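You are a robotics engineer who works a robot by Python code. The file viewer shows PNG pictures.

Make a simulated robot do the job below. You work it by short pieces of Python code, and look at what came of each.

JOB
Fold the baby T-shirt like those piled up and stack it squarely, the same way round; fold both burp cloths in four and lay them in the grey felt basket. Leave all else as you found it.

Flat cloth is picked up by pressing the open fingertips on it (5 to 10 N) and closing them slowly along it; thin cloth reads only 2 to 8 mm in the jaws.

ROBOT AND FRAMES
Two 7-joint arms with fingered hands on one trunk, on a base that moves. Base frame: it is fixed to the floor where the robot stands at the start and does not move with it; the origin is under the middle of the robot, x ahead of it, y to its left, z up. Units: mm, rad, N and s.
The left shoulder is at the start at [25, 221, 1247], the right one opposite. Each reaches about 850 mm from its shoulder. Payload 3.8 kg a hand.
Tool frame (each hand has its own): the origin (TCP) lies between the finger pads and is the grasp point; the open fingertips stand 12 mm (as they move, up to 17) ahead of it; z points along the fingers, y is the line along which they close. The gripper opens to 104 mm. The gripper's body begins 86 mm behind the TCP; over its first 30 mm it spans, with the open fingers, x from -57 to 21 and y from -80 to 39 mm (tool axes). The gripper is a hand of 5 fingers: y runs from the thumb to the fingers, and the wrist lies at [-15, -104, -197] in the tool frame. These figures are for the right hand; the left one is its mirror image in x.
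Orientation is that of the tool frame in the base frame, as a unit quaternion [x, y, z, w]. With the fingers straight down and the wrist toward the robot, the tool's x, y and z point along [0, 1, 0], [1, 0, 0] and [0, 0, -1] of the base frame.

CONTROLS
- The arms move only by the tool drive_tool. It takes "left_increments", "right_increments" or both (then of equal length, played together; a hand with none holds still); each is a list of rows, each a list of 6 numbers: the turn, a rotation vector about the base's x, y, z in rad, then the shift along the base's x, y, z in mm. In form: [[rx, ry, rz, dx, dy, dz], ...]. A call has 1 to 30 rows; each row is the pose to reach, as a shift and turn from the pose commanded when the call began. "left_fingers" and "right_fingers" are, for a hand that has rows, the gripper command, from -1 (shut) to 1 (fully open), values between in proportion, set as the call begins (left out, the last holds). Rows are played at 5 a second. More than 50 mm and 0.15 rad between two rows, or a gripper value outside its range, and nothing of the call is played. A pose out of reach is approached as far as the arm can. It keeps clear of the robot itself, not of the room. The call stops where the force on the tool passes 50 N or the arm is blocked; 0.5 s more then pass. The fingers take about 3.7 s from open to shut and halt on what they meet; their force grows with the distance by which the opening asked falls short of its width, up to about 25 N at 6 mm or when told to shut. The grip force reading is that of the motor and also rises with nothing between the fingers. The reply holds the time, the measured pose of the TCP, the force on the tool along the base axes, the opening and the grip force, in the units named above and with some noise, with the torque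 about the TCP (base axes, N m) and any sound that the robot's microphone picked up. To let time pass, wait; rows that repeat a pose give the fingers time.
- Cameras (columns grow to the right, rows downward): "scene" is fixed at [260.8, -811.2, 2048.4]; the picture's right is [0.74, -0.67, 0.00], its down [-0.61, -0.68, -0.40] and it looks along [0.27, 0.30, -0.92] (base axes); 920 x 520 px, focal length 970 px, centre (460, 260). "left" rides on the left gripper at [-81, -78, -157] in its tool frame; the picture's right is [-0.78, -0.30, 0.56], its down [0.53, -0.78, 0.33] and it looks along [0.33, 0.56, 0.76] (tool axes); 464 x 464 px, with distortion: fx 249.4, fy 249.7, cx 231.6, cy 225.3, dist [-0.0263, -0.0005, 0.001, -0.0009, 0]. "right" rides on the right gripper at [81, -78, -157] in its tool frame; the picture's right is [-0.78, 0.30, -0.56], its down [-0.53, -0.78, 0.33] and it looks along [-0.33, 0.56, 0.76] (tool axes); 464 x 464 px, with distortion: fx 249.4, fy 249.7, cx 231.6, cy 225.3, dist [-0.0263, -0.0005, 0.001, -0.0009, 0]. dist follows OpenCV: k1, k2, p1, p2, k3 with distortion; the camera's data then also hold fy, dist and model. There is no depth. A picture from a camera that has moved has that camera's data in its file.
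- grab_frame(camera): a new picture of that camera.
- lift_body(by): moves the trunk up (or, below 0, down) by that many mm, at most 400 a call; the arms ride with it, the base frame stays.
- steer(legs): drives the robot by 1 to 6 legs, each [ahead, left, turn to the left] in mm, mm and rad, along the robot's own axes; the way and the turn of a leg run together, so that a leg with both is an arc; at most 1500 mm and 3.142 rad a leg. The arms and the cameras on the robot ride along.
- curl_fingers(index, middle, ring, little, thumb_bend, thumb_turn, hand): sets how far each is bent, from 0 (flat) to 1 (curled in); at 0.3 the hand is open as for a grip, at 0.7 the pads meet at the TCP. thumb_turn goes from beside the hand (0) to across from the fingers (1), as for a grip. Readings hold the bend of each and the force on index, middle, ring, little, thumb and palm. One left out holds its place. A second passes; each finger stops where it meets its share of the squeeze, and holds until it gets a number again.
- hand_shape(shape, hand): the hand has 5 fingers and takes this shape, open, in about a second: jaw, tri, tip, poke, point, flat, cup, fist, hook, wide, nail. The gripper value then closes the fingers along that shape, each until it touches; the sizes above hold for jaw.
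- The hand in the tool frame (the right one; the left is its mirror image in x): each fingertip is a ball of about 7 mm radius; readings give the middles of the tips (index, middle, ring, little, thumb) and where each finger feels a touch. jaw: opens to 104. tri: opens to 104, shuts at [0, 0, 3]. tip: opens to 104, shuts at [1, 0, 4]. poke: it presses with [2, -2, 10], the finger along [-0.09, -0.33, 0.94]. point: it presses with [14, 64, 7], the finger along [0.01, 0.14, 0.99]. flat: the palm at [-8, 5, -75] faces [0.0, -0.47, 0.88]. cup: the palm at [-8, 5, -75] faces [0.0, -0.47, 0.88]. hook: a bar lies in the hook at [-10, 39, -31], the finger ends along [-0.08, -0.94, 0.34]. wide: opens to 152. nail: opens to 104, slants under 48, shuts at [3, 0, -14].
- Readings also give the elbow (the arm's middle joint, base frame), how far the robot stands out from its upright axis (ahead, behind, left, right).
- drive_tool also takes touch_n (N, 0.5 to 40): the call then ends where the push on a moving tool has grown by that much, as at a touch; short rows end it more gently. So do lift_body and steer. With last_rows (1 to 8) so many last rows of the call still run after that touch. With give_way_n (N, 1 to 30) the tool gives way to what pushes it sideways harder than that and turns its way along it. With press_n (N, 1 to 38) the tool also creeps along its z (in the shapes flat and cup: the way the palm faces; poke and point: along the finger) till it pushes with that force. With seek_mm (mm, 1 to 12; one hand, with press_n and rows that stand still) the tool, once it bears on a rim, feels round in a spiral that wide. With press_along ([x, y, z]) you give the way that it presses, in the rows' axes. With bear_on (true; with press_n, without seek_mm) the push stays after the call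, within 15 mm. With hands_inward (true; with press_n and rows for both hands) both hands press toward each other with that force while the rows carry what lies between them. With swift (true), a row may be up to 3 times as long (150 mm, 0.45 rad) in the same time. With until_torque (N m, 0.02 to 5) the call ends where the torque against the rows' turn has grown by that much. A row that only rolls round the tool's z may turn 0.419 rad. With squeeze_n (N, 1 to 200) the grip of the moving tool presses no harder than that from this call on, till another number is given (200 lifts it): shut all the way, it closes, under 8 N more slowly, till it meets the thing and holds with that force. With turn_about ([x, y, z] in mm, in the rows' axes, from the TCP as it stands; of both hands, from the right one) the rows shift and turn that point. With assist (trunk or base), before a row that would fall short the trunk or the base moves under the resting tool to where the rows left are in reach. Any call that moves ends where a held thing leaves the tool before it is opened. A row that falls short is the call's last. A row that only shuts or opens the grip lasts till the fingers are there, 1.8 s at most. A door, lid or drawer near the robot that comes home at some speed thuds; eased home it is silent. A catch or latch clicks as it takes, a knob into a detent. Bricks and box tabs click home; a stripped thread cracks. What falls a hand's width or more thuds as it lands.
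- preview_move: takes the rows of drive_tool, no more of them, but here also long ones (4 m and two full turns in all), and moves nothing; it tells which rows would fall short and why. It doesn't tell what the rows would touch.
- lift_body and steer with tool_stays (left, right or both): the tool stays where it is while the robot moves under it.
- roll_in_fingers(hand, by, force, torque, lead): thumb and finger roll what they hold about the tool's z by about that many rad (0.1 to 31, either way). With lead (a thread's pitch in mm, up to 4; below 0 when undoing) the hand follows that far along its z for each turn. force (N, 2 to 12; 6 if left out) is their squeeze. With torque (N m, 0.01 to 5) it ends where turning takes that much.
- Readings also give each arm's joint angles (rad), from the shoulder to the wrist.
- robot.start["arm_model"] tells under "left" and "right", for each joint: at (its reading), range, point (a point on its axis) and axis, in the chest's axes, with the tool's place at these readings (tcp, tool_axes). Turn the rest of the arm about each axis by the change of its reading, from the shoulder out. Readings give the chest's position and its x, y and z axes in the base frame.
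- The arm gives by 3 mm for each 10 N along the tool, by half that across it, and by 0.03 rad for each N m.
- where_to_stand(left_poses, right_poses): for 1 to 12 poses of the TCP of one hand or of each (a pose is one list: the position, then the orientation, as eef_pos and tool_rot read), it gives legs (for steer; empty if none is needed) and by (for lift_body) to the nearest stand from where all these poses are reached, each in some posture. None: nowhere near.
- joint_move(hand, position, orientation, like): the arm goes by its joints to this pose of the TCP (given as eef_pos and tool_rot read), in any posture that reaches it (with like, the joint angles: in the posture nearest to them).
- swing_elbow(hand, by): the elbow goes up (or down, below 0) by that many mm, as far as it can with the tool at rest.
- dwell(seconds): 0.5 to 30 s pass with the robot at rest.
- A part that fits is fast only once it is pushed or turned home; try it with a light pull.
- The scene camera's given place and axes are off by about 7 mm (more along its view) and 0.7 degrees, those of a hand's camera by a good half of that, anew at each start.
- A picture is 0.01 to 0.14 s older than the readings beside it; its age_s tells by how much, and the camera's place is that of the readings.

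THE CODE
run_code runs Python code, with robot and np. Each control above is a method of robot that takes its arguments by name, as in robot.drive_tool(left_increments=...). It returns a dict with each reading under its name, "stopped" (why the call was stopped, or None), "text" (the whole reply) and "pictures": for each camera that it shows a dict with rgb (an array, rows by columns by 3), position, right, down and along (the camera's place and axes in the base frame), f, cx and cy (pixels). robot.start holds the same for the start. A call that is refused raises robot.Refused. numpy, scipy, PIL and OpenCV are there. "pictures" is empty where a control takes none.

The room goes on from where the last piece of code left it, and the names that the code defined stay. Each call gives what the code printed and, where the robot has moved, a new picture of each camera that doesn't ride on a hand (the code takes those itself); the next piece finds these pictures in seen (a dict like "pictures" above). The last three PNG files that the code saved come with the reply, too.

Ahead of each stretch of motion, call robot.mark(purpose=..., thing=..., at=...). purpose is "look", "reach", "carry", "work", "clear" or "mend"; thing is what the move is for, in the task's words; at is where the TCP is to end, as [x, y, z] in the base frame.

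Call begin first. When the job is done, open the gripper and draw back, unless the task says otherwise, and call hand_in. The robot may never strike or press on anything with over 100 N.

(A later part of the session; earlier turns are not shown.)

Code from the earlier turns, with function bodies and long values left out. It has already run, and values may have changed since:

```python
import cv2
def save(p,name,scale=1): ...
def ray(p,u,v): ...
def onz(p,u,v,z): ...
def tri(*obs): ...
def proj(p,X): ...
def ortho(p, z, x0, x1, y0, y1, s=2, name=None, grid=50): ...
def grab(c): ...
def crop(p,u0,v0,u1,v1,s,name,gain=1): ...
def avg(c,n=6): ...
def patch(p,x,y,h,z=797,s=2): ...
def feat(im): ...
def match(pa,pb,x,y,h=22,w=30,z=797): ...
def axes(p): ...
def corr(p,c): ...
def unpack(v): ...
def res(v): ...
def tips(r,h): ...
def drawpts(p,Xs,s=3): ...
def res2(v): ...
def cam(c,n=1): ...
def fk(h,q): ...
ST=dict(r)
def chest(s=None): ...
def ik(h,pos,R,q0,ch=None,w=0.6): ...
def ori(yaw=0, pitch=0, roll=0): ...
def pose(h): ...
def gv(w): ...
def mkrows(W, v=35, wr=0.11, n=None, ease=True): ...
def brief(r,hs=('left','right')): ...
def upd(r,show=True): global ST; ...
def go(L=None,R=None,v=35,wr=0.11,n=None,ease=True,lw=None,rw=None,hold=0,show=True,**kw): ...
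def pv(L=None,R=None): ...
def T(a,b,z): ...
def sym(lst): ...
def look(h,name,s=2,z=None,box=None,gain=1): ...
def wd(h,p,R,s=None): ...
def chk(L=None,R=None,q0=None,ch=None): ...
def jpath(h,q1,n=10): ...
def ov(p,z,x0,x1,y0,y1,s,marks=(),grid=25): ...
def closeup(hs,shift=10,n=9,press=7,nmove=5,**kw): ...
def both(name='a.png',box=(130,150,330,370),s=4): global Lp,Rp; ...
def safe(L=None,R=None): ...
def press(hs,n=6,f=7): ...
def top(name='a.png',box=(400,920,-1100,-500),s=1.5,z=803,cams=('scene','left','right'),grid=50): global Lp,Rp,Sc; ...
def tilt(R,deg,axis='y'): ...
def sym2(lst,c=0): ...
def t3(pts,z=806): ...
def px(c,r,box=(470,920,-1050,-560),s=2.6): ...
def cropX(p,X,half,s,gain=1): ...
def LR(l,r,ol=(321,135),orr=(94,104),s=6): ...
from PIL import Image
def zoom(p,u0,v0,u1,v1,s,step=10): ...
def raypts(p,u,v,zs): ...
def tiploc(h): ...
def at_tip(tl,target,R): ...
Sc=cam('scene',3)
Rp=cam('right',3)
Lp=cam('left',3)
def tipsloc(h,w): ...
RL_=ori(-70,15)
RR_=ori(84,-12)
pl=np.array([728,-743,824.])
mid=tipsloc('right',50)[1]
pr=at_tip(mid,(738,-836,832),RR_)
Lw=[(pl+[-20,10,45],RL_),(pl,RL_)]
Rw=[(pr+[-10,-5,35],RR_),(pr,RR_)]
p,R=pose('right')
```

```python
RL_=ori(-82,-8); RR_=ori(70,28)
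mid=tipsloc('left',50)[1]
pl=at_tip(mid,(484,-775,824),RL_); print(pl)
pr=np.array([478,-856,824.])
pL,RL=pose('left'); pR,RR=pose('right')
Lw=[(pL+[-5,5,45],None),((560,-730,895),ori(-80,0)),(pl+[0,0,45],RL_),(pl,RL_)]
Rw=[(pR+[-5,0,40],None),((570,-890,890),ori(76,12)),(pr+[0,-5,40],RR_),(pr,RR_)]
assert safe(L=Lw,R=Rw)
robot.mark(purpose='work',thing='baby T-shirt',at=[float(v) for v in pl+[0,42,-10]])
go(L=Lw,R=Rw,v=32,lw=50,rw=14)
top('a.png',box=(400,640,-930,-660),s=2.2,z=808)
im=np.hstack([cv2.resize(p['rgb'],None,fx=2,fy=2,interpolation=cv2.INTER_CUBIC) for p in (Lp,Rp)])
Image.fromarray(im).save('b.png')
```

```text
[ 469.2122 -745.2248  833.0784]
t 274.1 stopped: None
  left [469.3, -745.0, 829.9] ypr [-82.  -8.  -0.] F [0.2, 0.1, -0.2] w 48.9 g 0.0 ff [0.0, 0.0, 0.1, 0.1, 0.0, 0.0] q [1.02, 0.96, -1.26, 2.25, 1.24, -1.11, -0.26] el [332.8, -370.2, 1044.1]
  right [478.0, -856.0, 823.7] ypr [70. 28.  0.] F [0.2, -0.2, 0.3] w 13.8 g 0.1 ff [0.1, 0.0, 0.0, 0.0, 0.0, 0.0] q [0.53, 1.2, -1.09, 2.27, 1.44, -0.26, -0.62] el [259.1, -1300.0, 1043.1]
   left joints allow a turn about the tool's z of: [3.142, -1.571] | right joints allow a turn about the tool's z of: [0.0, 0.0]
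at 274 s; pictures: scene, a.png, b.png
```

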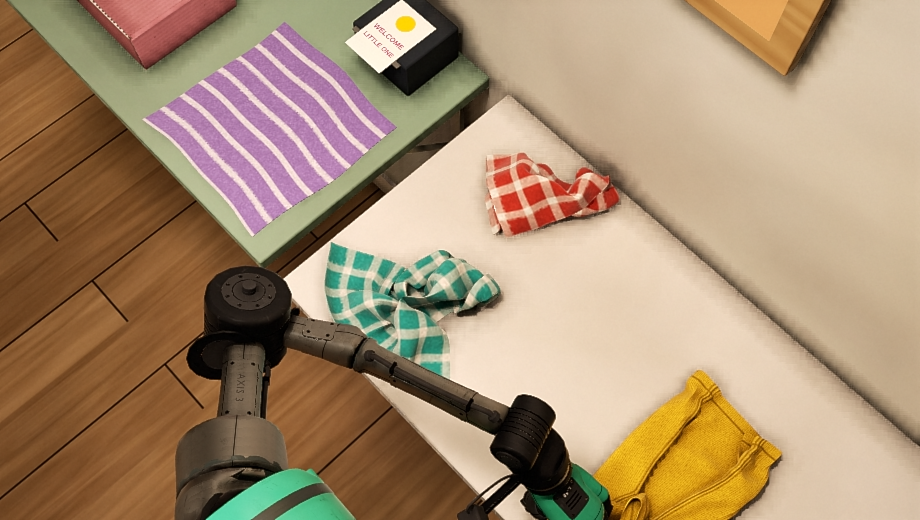

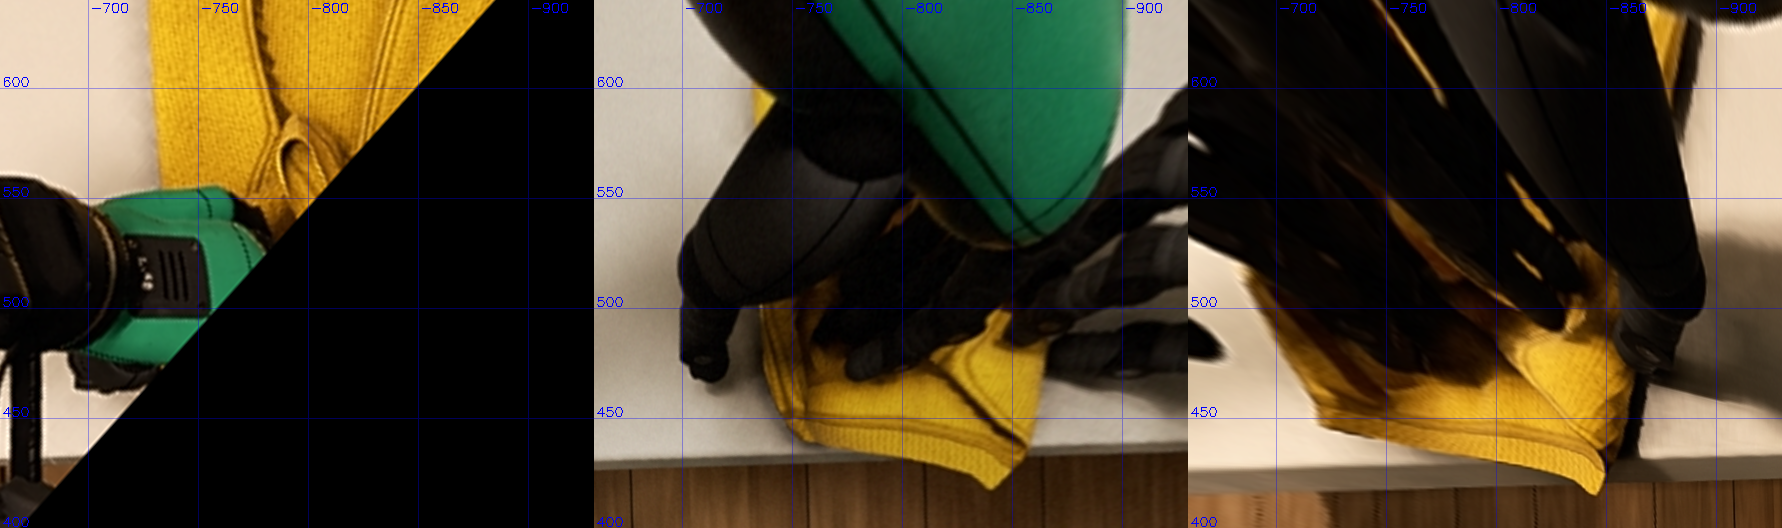

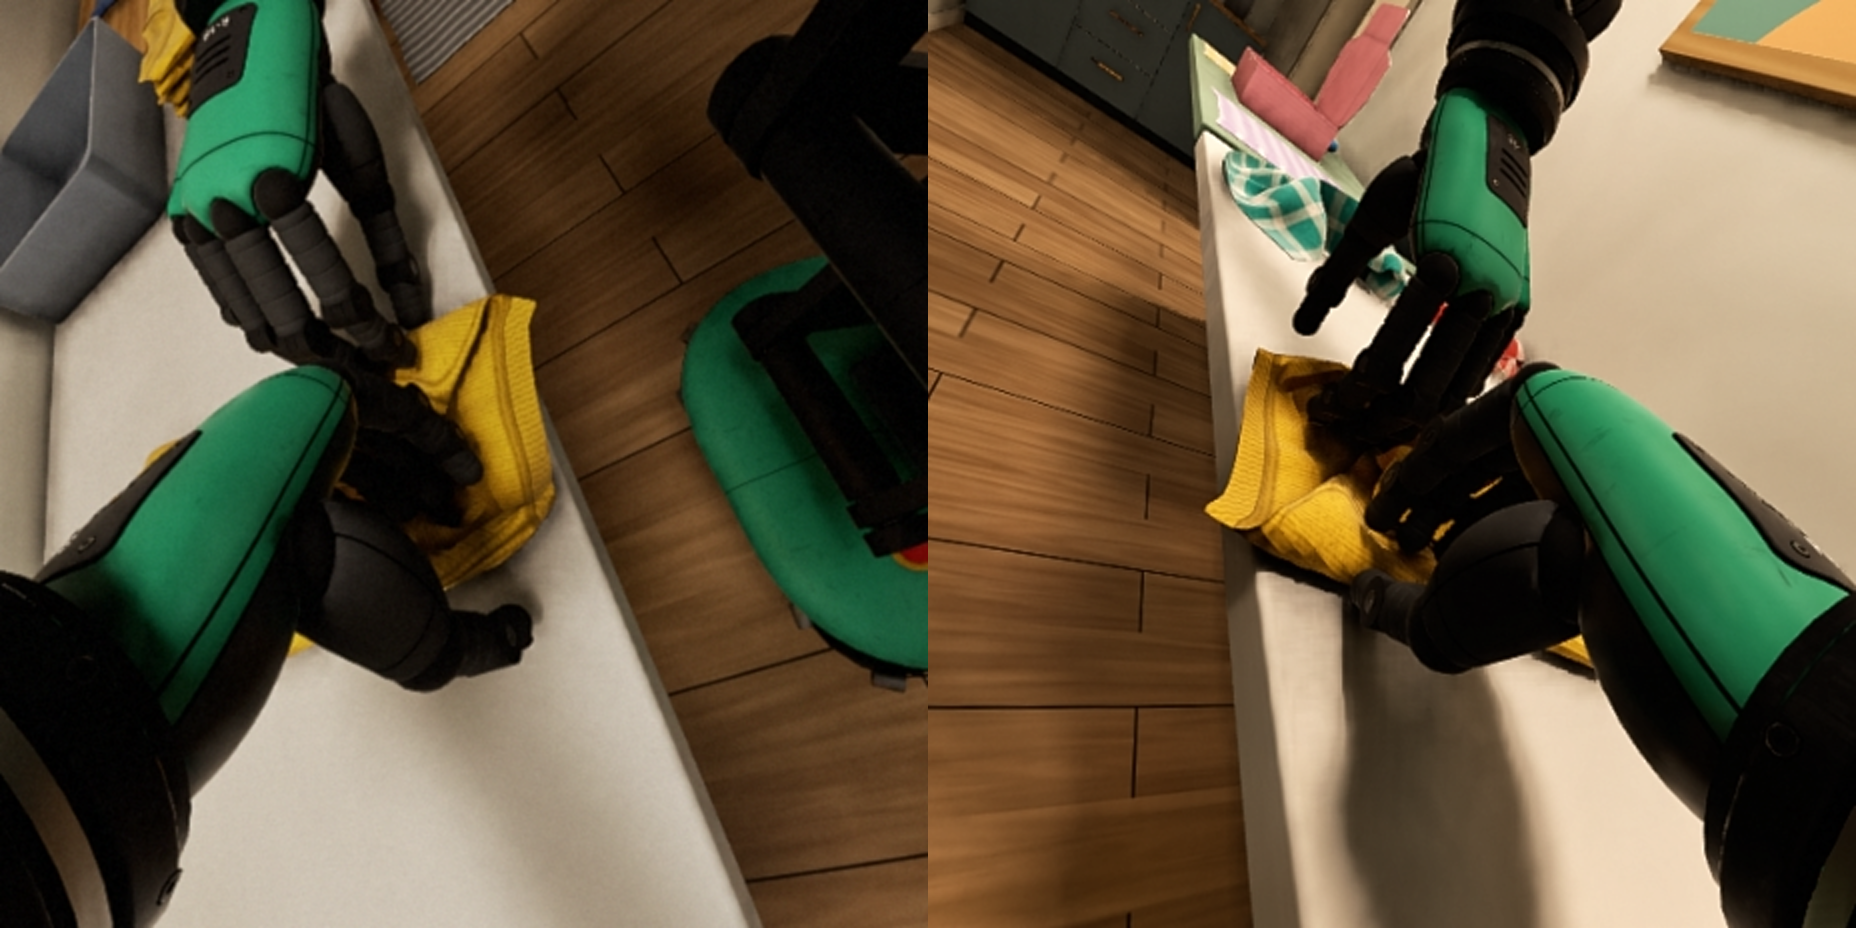

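```python
pL,RL=pose('left'); pR,RR=pose('right')
go(L=[(pL+[0,5,-3],None)],R=[(pR+[2,9,-2],None)],n=2,ease=False,show=False)
press(['right'],7,8)
pL,RL=pose('left')
go(L=[(pL+[0,0,-8],None)],n=3,ease=False,touch_n=2,show=False)
pL,RL=pose('left')
go(L=[(pL+[0,38,0],None)],n=10,ease=False,press_n=3,press_along=[0,0,-1])
print(np.round(tips(ST,'left'),1)); print(np.round(tips(ST,'right'),1))
top('a.png',box=(400,640,-930,-660),s=2.2,z=808)
im=np.hstack([cv2.resize(p['rgb'],None,fx=2,fy=2,interpolation=cv2.INTER_CUBIC) for p in (Lp,Rp)])
Image.fromarray(im).save('b.png')
```

```text
t 277.0 stopped: None
  left [468.8, -740.2, 827.0] ypr [-82.  -8.  -0.] F [0.2, 0.4, -0.2] w 48.9 g 0.1 ff [0.0, 0.1, 0.1, 0.0, 0.0, 0.0] q [1.01, 0.98, -1.26, 2.25, 1.24, -1.1, -0.27] el [328.9, -366.9, 1045.1]
  right [481.5, -843.9, 819.2] ypr [70. 28.  0.] F [0.4, -1.1, 7.0] w 14.0 g 0.0 ff [0.0, 0.0, 0.0, 0.1, 6.8, 0.0] q [0.53, 1.14, -1.09, 2.25, 1.34, -0.27, -0.54] el [264.0, -1292.1, 1029.1]
   right joints allow a turn about the tool's z of: [0.0, 0.0]
t 280.9 stopped: None
  left [468.8, -702.9, 819.8] ypr [-82.  -8.  -0.] F [0.5, -1.0, 3.7] w 50.2 g 0.1 ff [0.0, 0.0, 0.0, 0.0, 0.0, 0.0] q [0.97, 1.11, -1.24, 2.26, 1.32, -1.04, -0.39] el [302.1, -345.1, 1061.1]
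  right [481.2, -843.3, 821.4] ypr [70. 28.  0.] F [-0.5, -1.0, 3.9] w 13.0 g 0.1 ff [0.0, 0.0, 0.0, 0.0, 4.2, 0.0] q [0.53, 1.14, -1.09, 2.26, 1.34, -0.28, -0.53] el [264.1, -1292.0, 1029.9]
   left joints allow a turn about the tool's z of: [3.142, -1.745]
[[ 467.3 -734.8  811.6]
 [ 484.3 -732.8  810.3]
 [ 501.5 -731.6  815.8]
 [ 516.  -730.6  826.7]
 [ 463.4 -670.1  820.9]]
[[ 480.2 -827.6  824.9]
 [ 496.5 -833.4  824.2]
 [ 511.  -840.   828.3]
 [ 524.9 -848.7  839.8]
 [ 476.8 -855.3  811.2]]
at 281 s; pictures: scene, a.png, b.png
```

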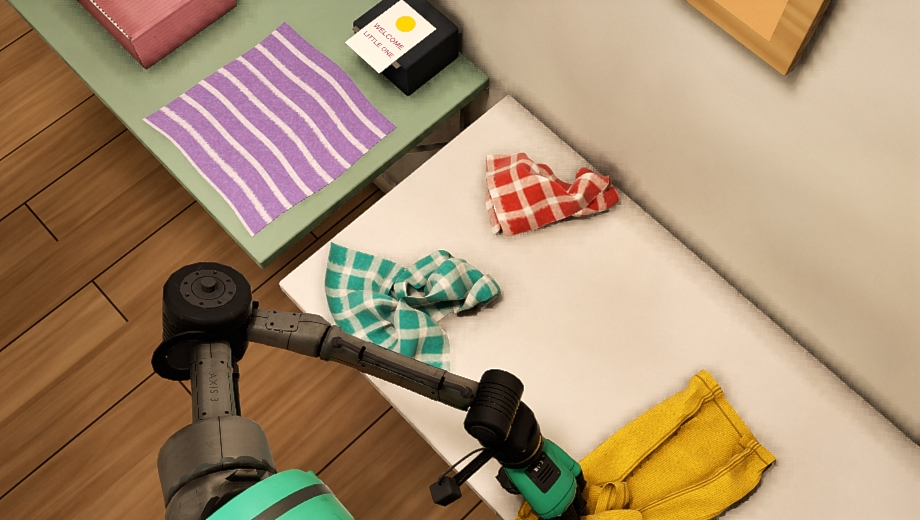

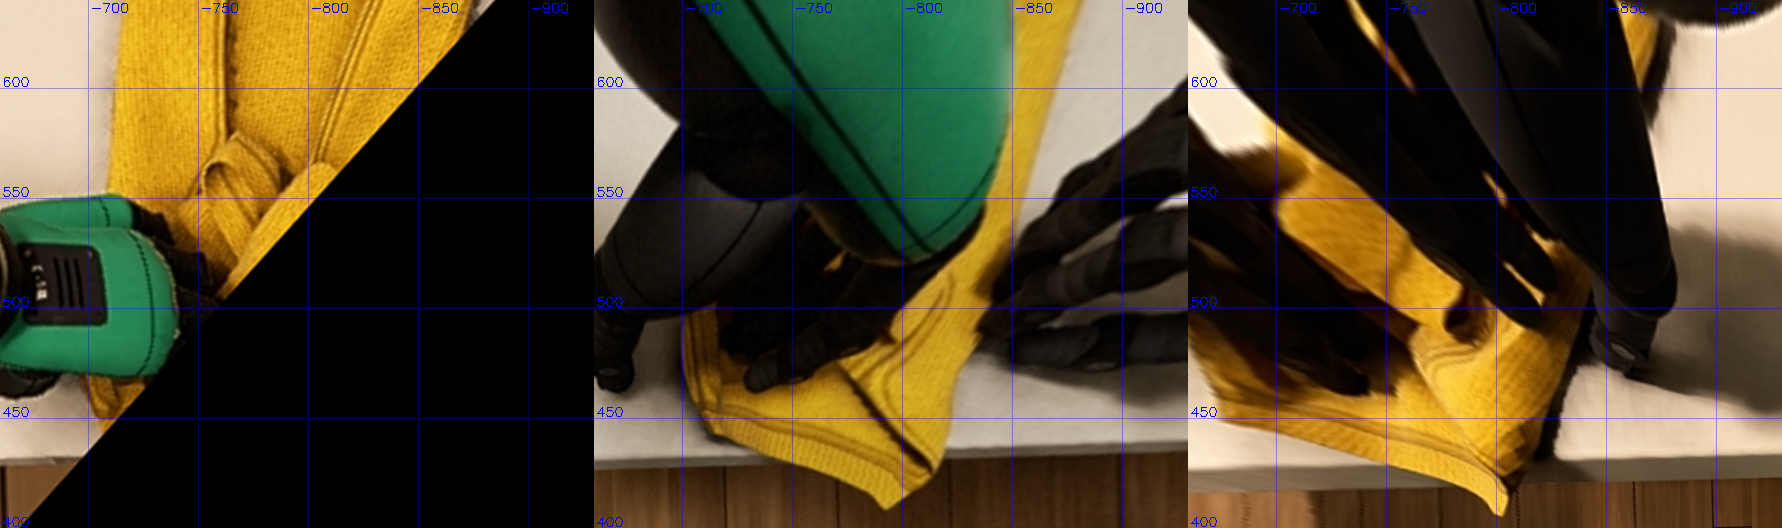

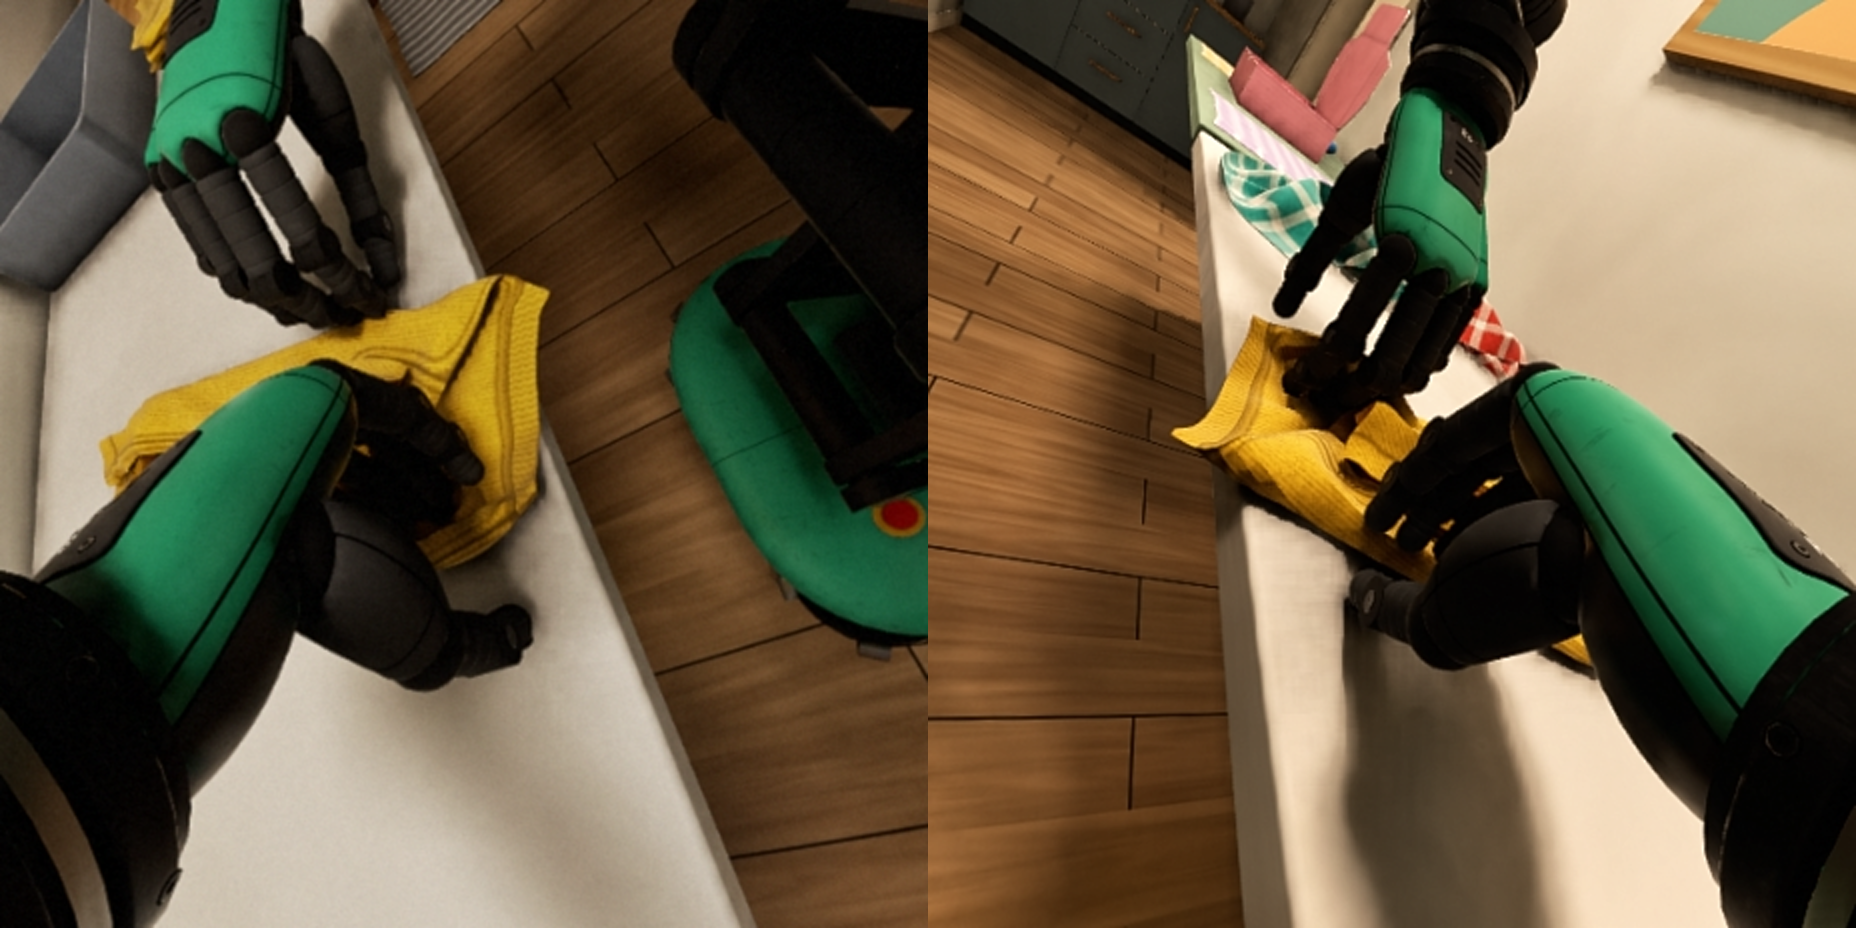

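```python
robot.mark(purpose='mend',thing='baby T-shirt',at=[481,-845,822])
pR,RR=pose('right')
Rw=[(pR+[0,3,22],None),(pR+[-2,36,22],None),(pR+[-2,37,4],None)]
assert safe(R=Rw)
go(R=Rw,v=18,show=False)
press(['right'],7,7)
print(np.round(tips(ST,'right'),1))
pL,RL=pose('left'); pR,RR=pose('right')
go(L=[(pL+[0,-40,0],None)],R=[(pR+[0,-42,0],None)],n=6,ease=True,press_n=6,press_along=[0,0,-1])
top('a.png',box=(400,640,-930,-660),s=2.2,z=808)
```

```text
t 284.3 stopped: None
  left [468.5, -702.9, 819.8] ypr [-82.  -8.  -0.] F [0.1, -0.1, 3.0] w 49.9 g 0.0 ff [0.1, 0.0, 0.1, 0.0, 0.1, 0.0] q [0.97, 1.11, -1.24, 2.26, 1.31, -1.04, -0.39] el [303.0, -346.2, 1061.0]
  right [480.6, -804.4, 822.4] ypr [70. 28.  0.] F [-0.1, -1.3, 6.8] w 12.7 g 0.0 ff [0.0, 0.0, 0.0, 0.0, 0.0, 0.0] q [0.49, 0.99, -1.04, 2.24, 1.03, -0.37, -0.28] el [272.2, -1268.1, 993.2]
   right joints allow a turn about the tool's z of: [1.396, -4.887]
[[ 479.6 -788.7  825.9]
 [ 495.9 -794.5  825.3]
 [ 510.4 -801.1  829.3]
 [ 524.3 -809.8  840.8]
 [ 476.7 -814.5  813.5]]
t 286.1 stopped: None
  left [469.6, -742.5, 819.7] ypr [-82.  -8.  -0.] F [-0.2, 1.6, 5.2] w 50.4 g 0.1 ff [0.0, 0.0, 0.0, 0.1, 0.0, 0.0] q [0.98, 0.97, -1.26, 2.24, 1.22, -1.09, -0.28] el [328.9, -369.1, 1039.9]
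  right [480.4, -845.8, 822.6] ypr [70. 28.  0.] F [0.1, 1.1, 6.7] w 14.0 g 0.0 ff [0.0, 0.1, 0.0, 0.0, 0.0, 0.0] q [0.56, 1.17, -1.12, 2.26, 1.37, -0.26, -0.55] el [264.9, -1295.0, 1035.9]
   left joints allow a turn about the tool's z of: [3.142, -1.571] | right joints allow a turn about the tool's z of: [0.0, 0.0]
at 286 s; pictures: scene, a.png
```

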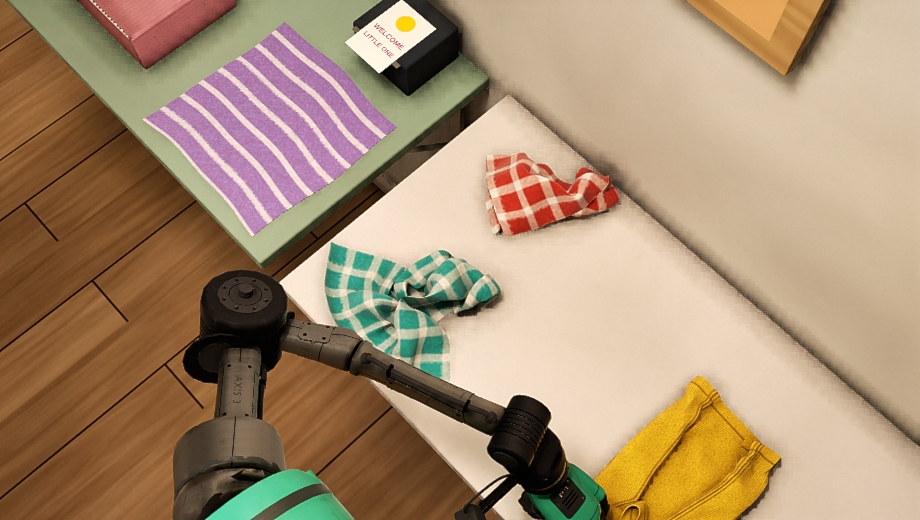

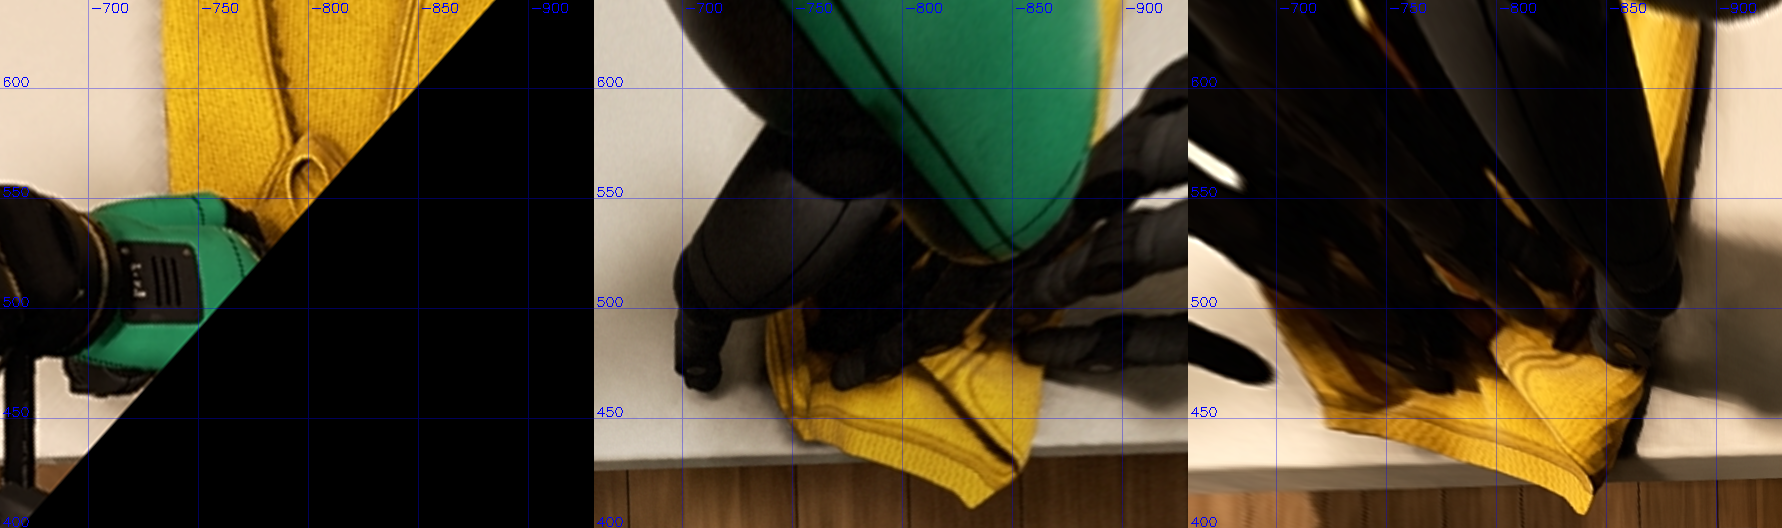

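```python
pR,RR=pose('right')
go(R=[(pR,None)],n=4,ease=False,press_n=10,press_along=[0,0,-1],bear_on=True,show=False)
pL,RL=pose('left')
go(L=[(pL+[0,33,0],None)],n=10,ease=False,press_n=2.2,press_along=[0,0,-1])
print(np.round(tips(ST,'left'),1))
top('a.png',box=(400,640,-930,-660),s=2.2,z=808)
im=np.hstack([cv2.resize(p['rgb'],None,fx=2,fy=2,interpolation=cv2.INTER_CUBIC) for p in (Lp,Rp)])
Image.fromarray(im).save('b.png')
```

```text
t 289.9 stopped: None
  left [468.9, -710.0, 819.6] ypr [-82.  -8.  -0.] F [0.1, -1.5, 2.3] w 50.7 g 0.1 ff [0.0, 0.1, 0.1, 0.0, 0.0, 0.0] q [0.96, 1.08, -1.23, 2.26, 1.3, -1.05, -0.37] el [306.9, -350.0, 1056.1]
  right [481.0, -846.4, 814.3] ypr [70. 28. -0.] F [-0.7, -0.9, 10.3] w 5.5 g 0.6 ff [0.0, 0.0, 0.1, 0.1, 0.1, 0.0] q [0.56, 1.16, -1.13, 2.24, 1.4, -0.24, -0.6] el [265.1, -1293.2, 1033.1]
   left joints allow a turn about the tool's z of: [3.142, -1.745]
[[ 466.6 -742.8  811.7]
 [ 483.7 -739.1  811.2]
 [ 501.6 -738.7  815.6]
 [ 516.1 -737.7  826.5]
 [ 463.5 -677.2  820.7]]
at 290 s; pictures: scene, a.png, b.png
```

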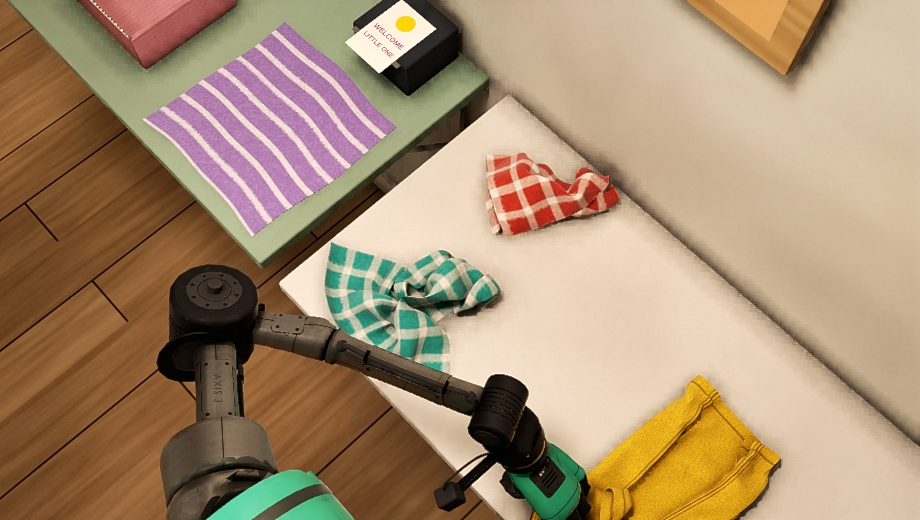

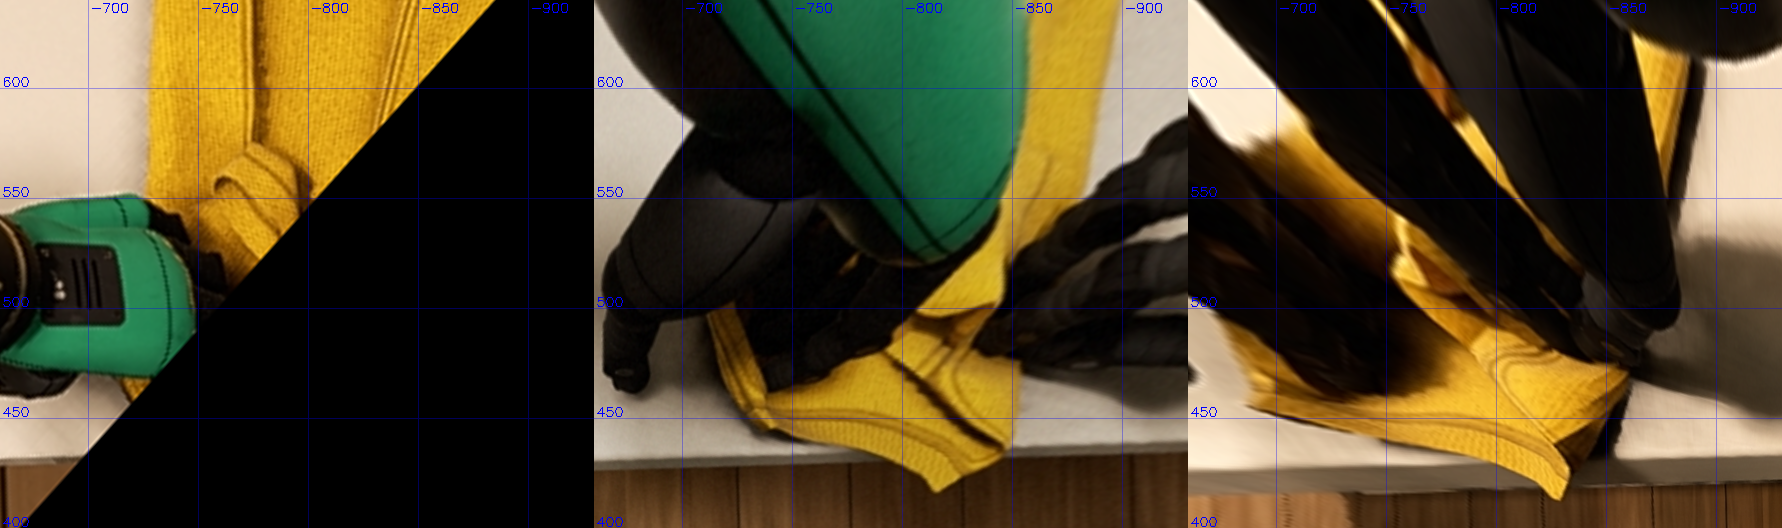

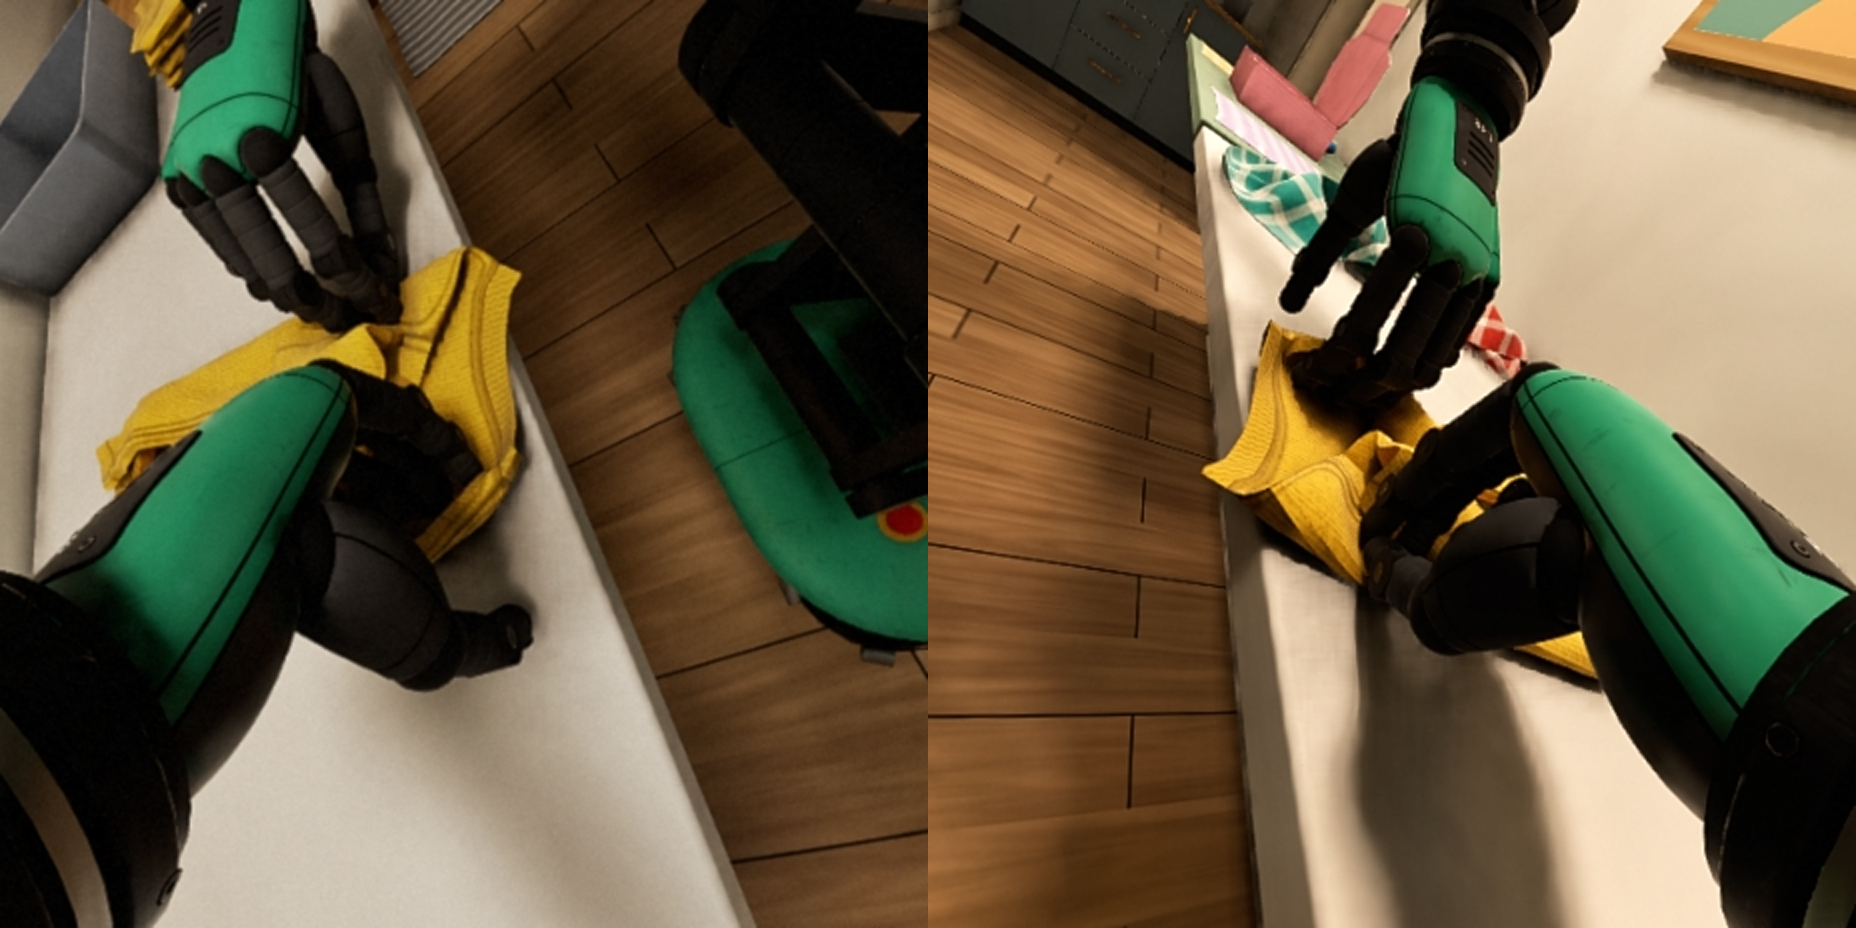

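```python
robot.mark(purpose='work',thing='baby T-shirt',at=[472,-716,824])
pL,RL=pose('left'); pR,RR=pose('right')
RR_=ori(75,14)
Lw=[(pL+[0,2,42],None),(pL+[4,36,42],None),(pL+[4,42,10],None),(pL+[4,8,9],None),(pL+[4,-5,6],None)]
Rw=[(pR+[0,0,12],None),(pR+[5,-3,40],None),((530,-866,862),RR_),((535,-864,845),RR_),((535,-862,828),RR_)]
assert safe(L=Lw,R=Rw)
go(L=Lw,R=Rw,v=13,rw=14,show=False)
press(['left','right'],6,6)
print(np.round(tips(ST,'left'),1)); print(np.round(tips(ST,'right'),1))
top('a.png',box=(400,640,-930,-660),s=2.2,z=808)
im=np.hstack([cv2.resize(p['rgb'],None,fx=2,fy=2,interpolation=cv2.INTER_CUBIC) for p in (Lp,Rp)])
Image.fromarray(im).save('b.png')
```

```text
t 294.1 stopped: None
  left [471.9, -676.2, 846.8] ypr [-82.  -8.  -0.] F [0.1, 0.3, -0.1] w 49.9 g 0.1 ff [0.1, 0.0, 0.1, 0.1, 0.1, 0.1] q [0.98, 1.2, -1.16, 2.3, 1.43, -1.07, -0.46] el [285.9, -332.0, 1080.0]
  right [486.4, -843.4, 835.6] ypr [70. 28.  0.] F [0.2, -0.3, 0.5] w 15.6 g 0.0 ff [0.1, 0.0, 0.1, 0.0, 0.0, 0.0] q [0.57, 1.16, -1.09, 2.28, 1.33, -0.3, -0.48] el [267.8, -1294.0, 1036.1]
   left joints allow a turn about the tool's z of: [3.142, -0.698] | right joints allow a turn about the tool's z of: [0.0, 0.0]
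[[ 470.3 -707.7  838.5]
 [ 486.7 -705.3  838.3]
 [ 503.4 -703.4  841.2]
 [ 519.1 -703.9  853.6]
 [ 466.5 -643.4  848. ]]
[[ 486.2 -828.3  838.7]
 [ 501.4 -834.2  839.5]
 [ 516.7 -839.6  841.7]
 [ 530.1 -849.   853.2]
 [ 482.3 -854.6  827. ]]
at 294 s; pictures: scene, a.png, b.png
```

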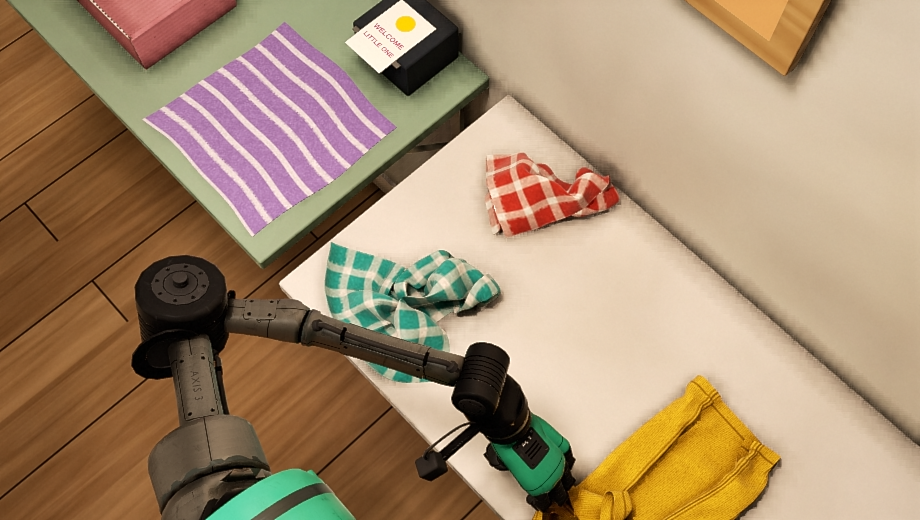

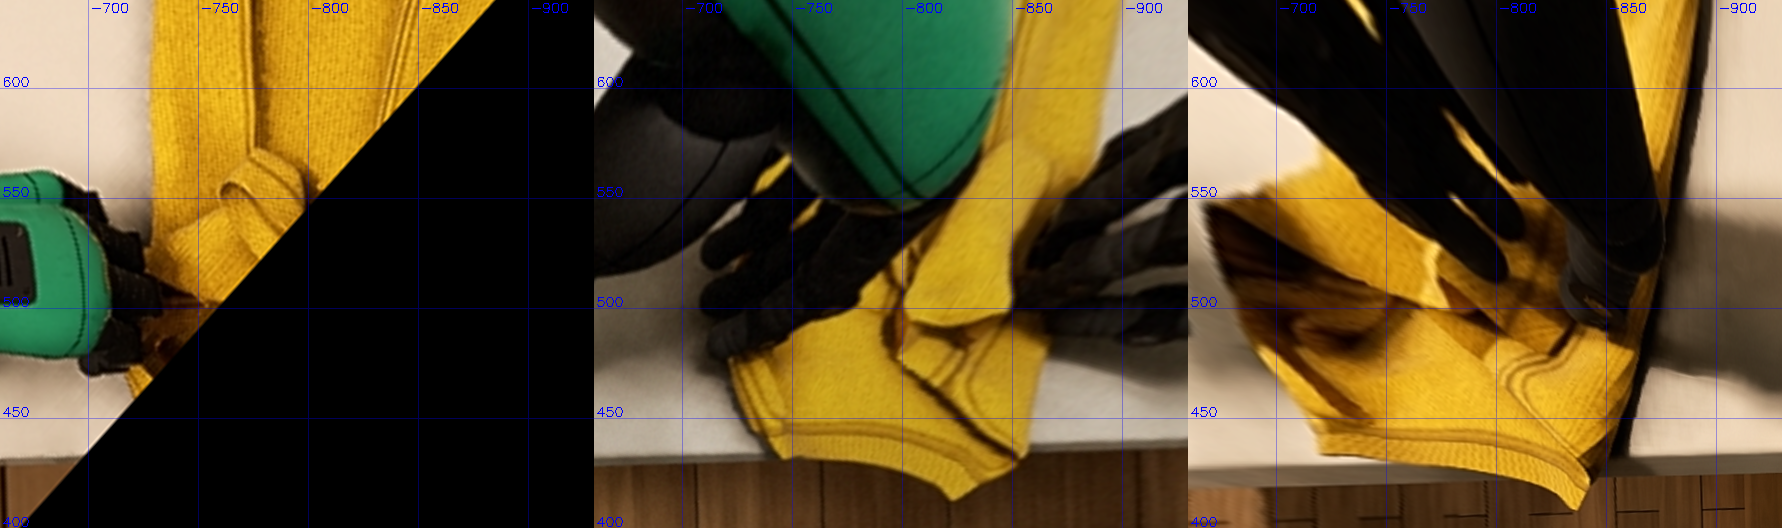

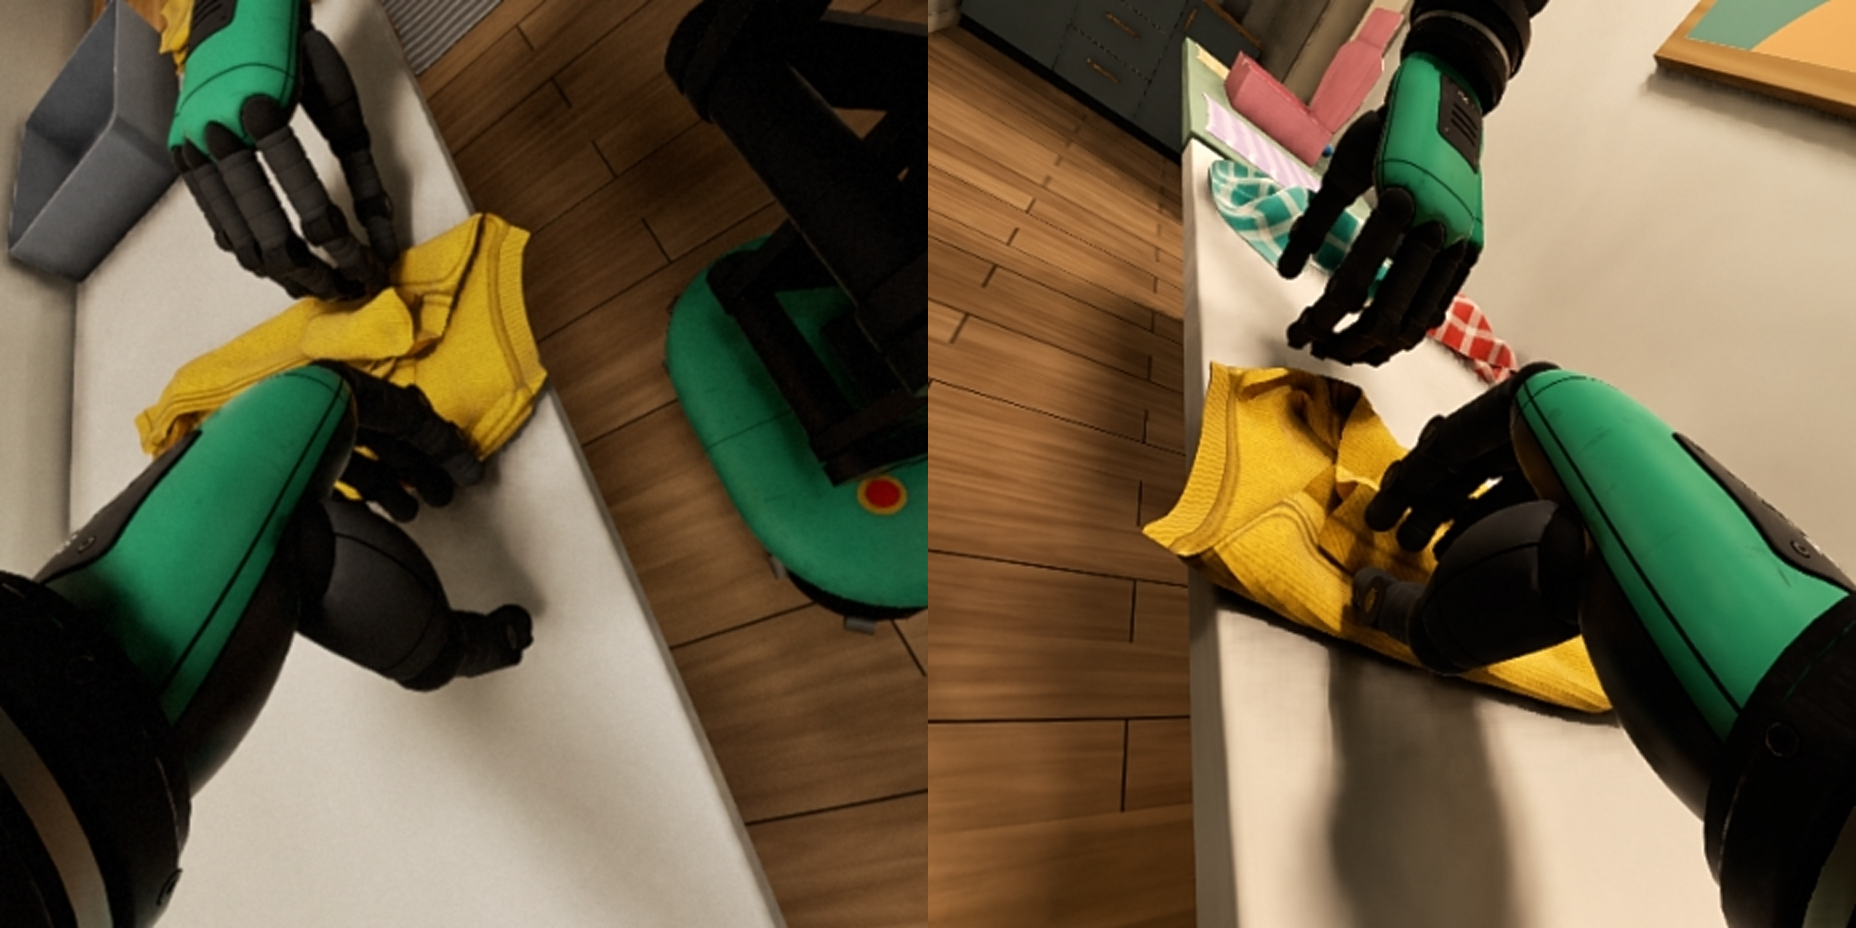

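```python
_go0=go
def go(L=None,R=None,**kw):
    r=_go0(L=L,R=R,**kw)
    global SHORT
    SHORT=False
    for h,W in (('left',L),('right',R)):
        if W and 'press_n' not in kw:
            e=np.linalg.norm(pose(h)[0]-np.array(W[-1][0],float))
            if e>6: SHORT=True; print('!!',h,'ended',round(e,1),'mm from its aim:',ST['text'][:420])
    return r
pL,RL=pose('left'); pR,RR=pose('right')
Lw=[((473,-669,836),None),((473,-670,830),None),((473,-700,829),None),((473,-714,826),None)]
Rw=[((500,-850,850),ori(72,23)),((525,-862,850),ori(74,16)),((535,-864,842),RR_),((535,-862,828),RR_)]
print(pv(L=Lw,R=Rw))
print(robot.start['arm_model']['right']['range'])
```

```text
Traceback (most recent call last):
  File "code88", line 14, in <module>
    print(pv(L=Lw,R=Rw))
          ~~^^^^^^^^^^^
  File "code10", line 52, in pv
    p0,R0=pose(h);kw[h+'_increments']=[np.r_[(Rr*R0.inv()).as_rotvec(),np.array(p)-p0].round(4).tolist() for p,Rr in w]
                                              ~~^~~~~~~~~
TypeError: unsupported operand type(s) for *: 'NoneType' and 'scipy.spatial.transform._rotation.Rotation'
at 294 s; pictures: none, as the robot has not moved
```

```python
Lw=[(p,RL) for p,_ in Lw]
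print(pv(L=Lw,R=Rw))
print(robot.start['arm_model']['right']['range'])
print(ST['text'])
```

```text
every row is in reach
left fingertips at the last pose, as now bent (base frame): [[471.0, -746.0, 818.0], [488.0, -743.0, 817.0], [505.0, -741.0, 821.0], [521.0, -743.0, 833.0], [469.0, -681.0, 828.0]]
right fingertips at the last pose, as now bent (base frame): [[533.0, -846.0, 828.0], [549.0, -851.0, 828.0], [565.0, -855.0, 831.0], [580.0, -860.0, 844.0], [531.0, -876.0, 823.0]]
None
[[-1.15192, 2.96706], [-0.40143, 2.56563], [-2.56563, 2.56563], [0.03491, 2.51327], [-2.86234, 2.86234], [-2.00713, 2.00713], [-3.00197, 3.00197]]
time: 294.1
left_eef_pos: [471.9, -676.2, 846.8]
left_tool_rot: [0.995, 0.068, -0.008, -0.069]
left_ft_force: [0.1, 0.3, -0.1]
left_mean force: [0.07, 0.19, -0.21]
left_moment: [-0.05, 0.01, 0.01]
left_width: 49.9
left_grasp_force: 0.1
left_shape: jaw
left_bend: [0.51, 0.51, 0.51, 0.51, 0.52, 1.0]
left_finger forces: [0.1, 0.0, 0.1, 0.1, 0.1, 0.1]
left_fingertips: [[-5.8, 31.9, 4.0], [10.7, 31.7, 4.1], [27.5, 31.7, 1.0], [42.9, 32.6, -11.7], [-0.9, -33.1, 3.4]]
left_joint angles: [0.979, 1.201, -1.157, 2.295, 1.433, -1.073, -0.459]
left_elbow: [285.9, -332.0, 1080.0]
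right_eef_pos: [486.4, -843.4, 835.6]
right_tool_rot: [0.168, 0.956, 0.238, 0.04]
right_ft_force: [0.2, -0.3, 0.5]
right_mean force: [0.11, -0.39, 0.15]
right_moment: [-0.04, 0.03, 0.02]
right_width: 15.6
right_grasp_force: 0.0
right_shape: jaw
right_bend: [0.65, 0.65, 0.64, 0.64, 0.64, 1.0]
right_finger forces: [0.1, 0.0, 0.1, 0.0, 0.0, 0.0]
right_fingertips: [[5.3, 13.9, 3.9], [-11.0, 14.0, 3.0], [-27.2, 15.2, 1.0], [-42.9, 16.8, -11.2], [0.0, -14.6, 2.0]]
right_joint angles: [0.574, 1.161, -1.087, 2.276, 1.332, -0.295, -0.483]
right_elbow: [267.8, -1294.0, 1036.1]
left joints allow a turn about the tool's z of: [3.142, -0.698]
right joints allow a turn about the tool's z of: [0.0, 0.0]
trunk travel left (down, up): [-234.0, 222.0]
robot x, y, heading: [145.6, -819.9, 0.018]
stands out: [410.0, 340.0, 550.0, 550.0]
chest position: [148.2, -817.7, 1162.1]
chest axes: [[0.9914, 0.0159, -0.13], [-0.0161, 0.9999, 0.0], [0.13, 0.0021, 0.9915]]
at 294 s; pictures: scene
```

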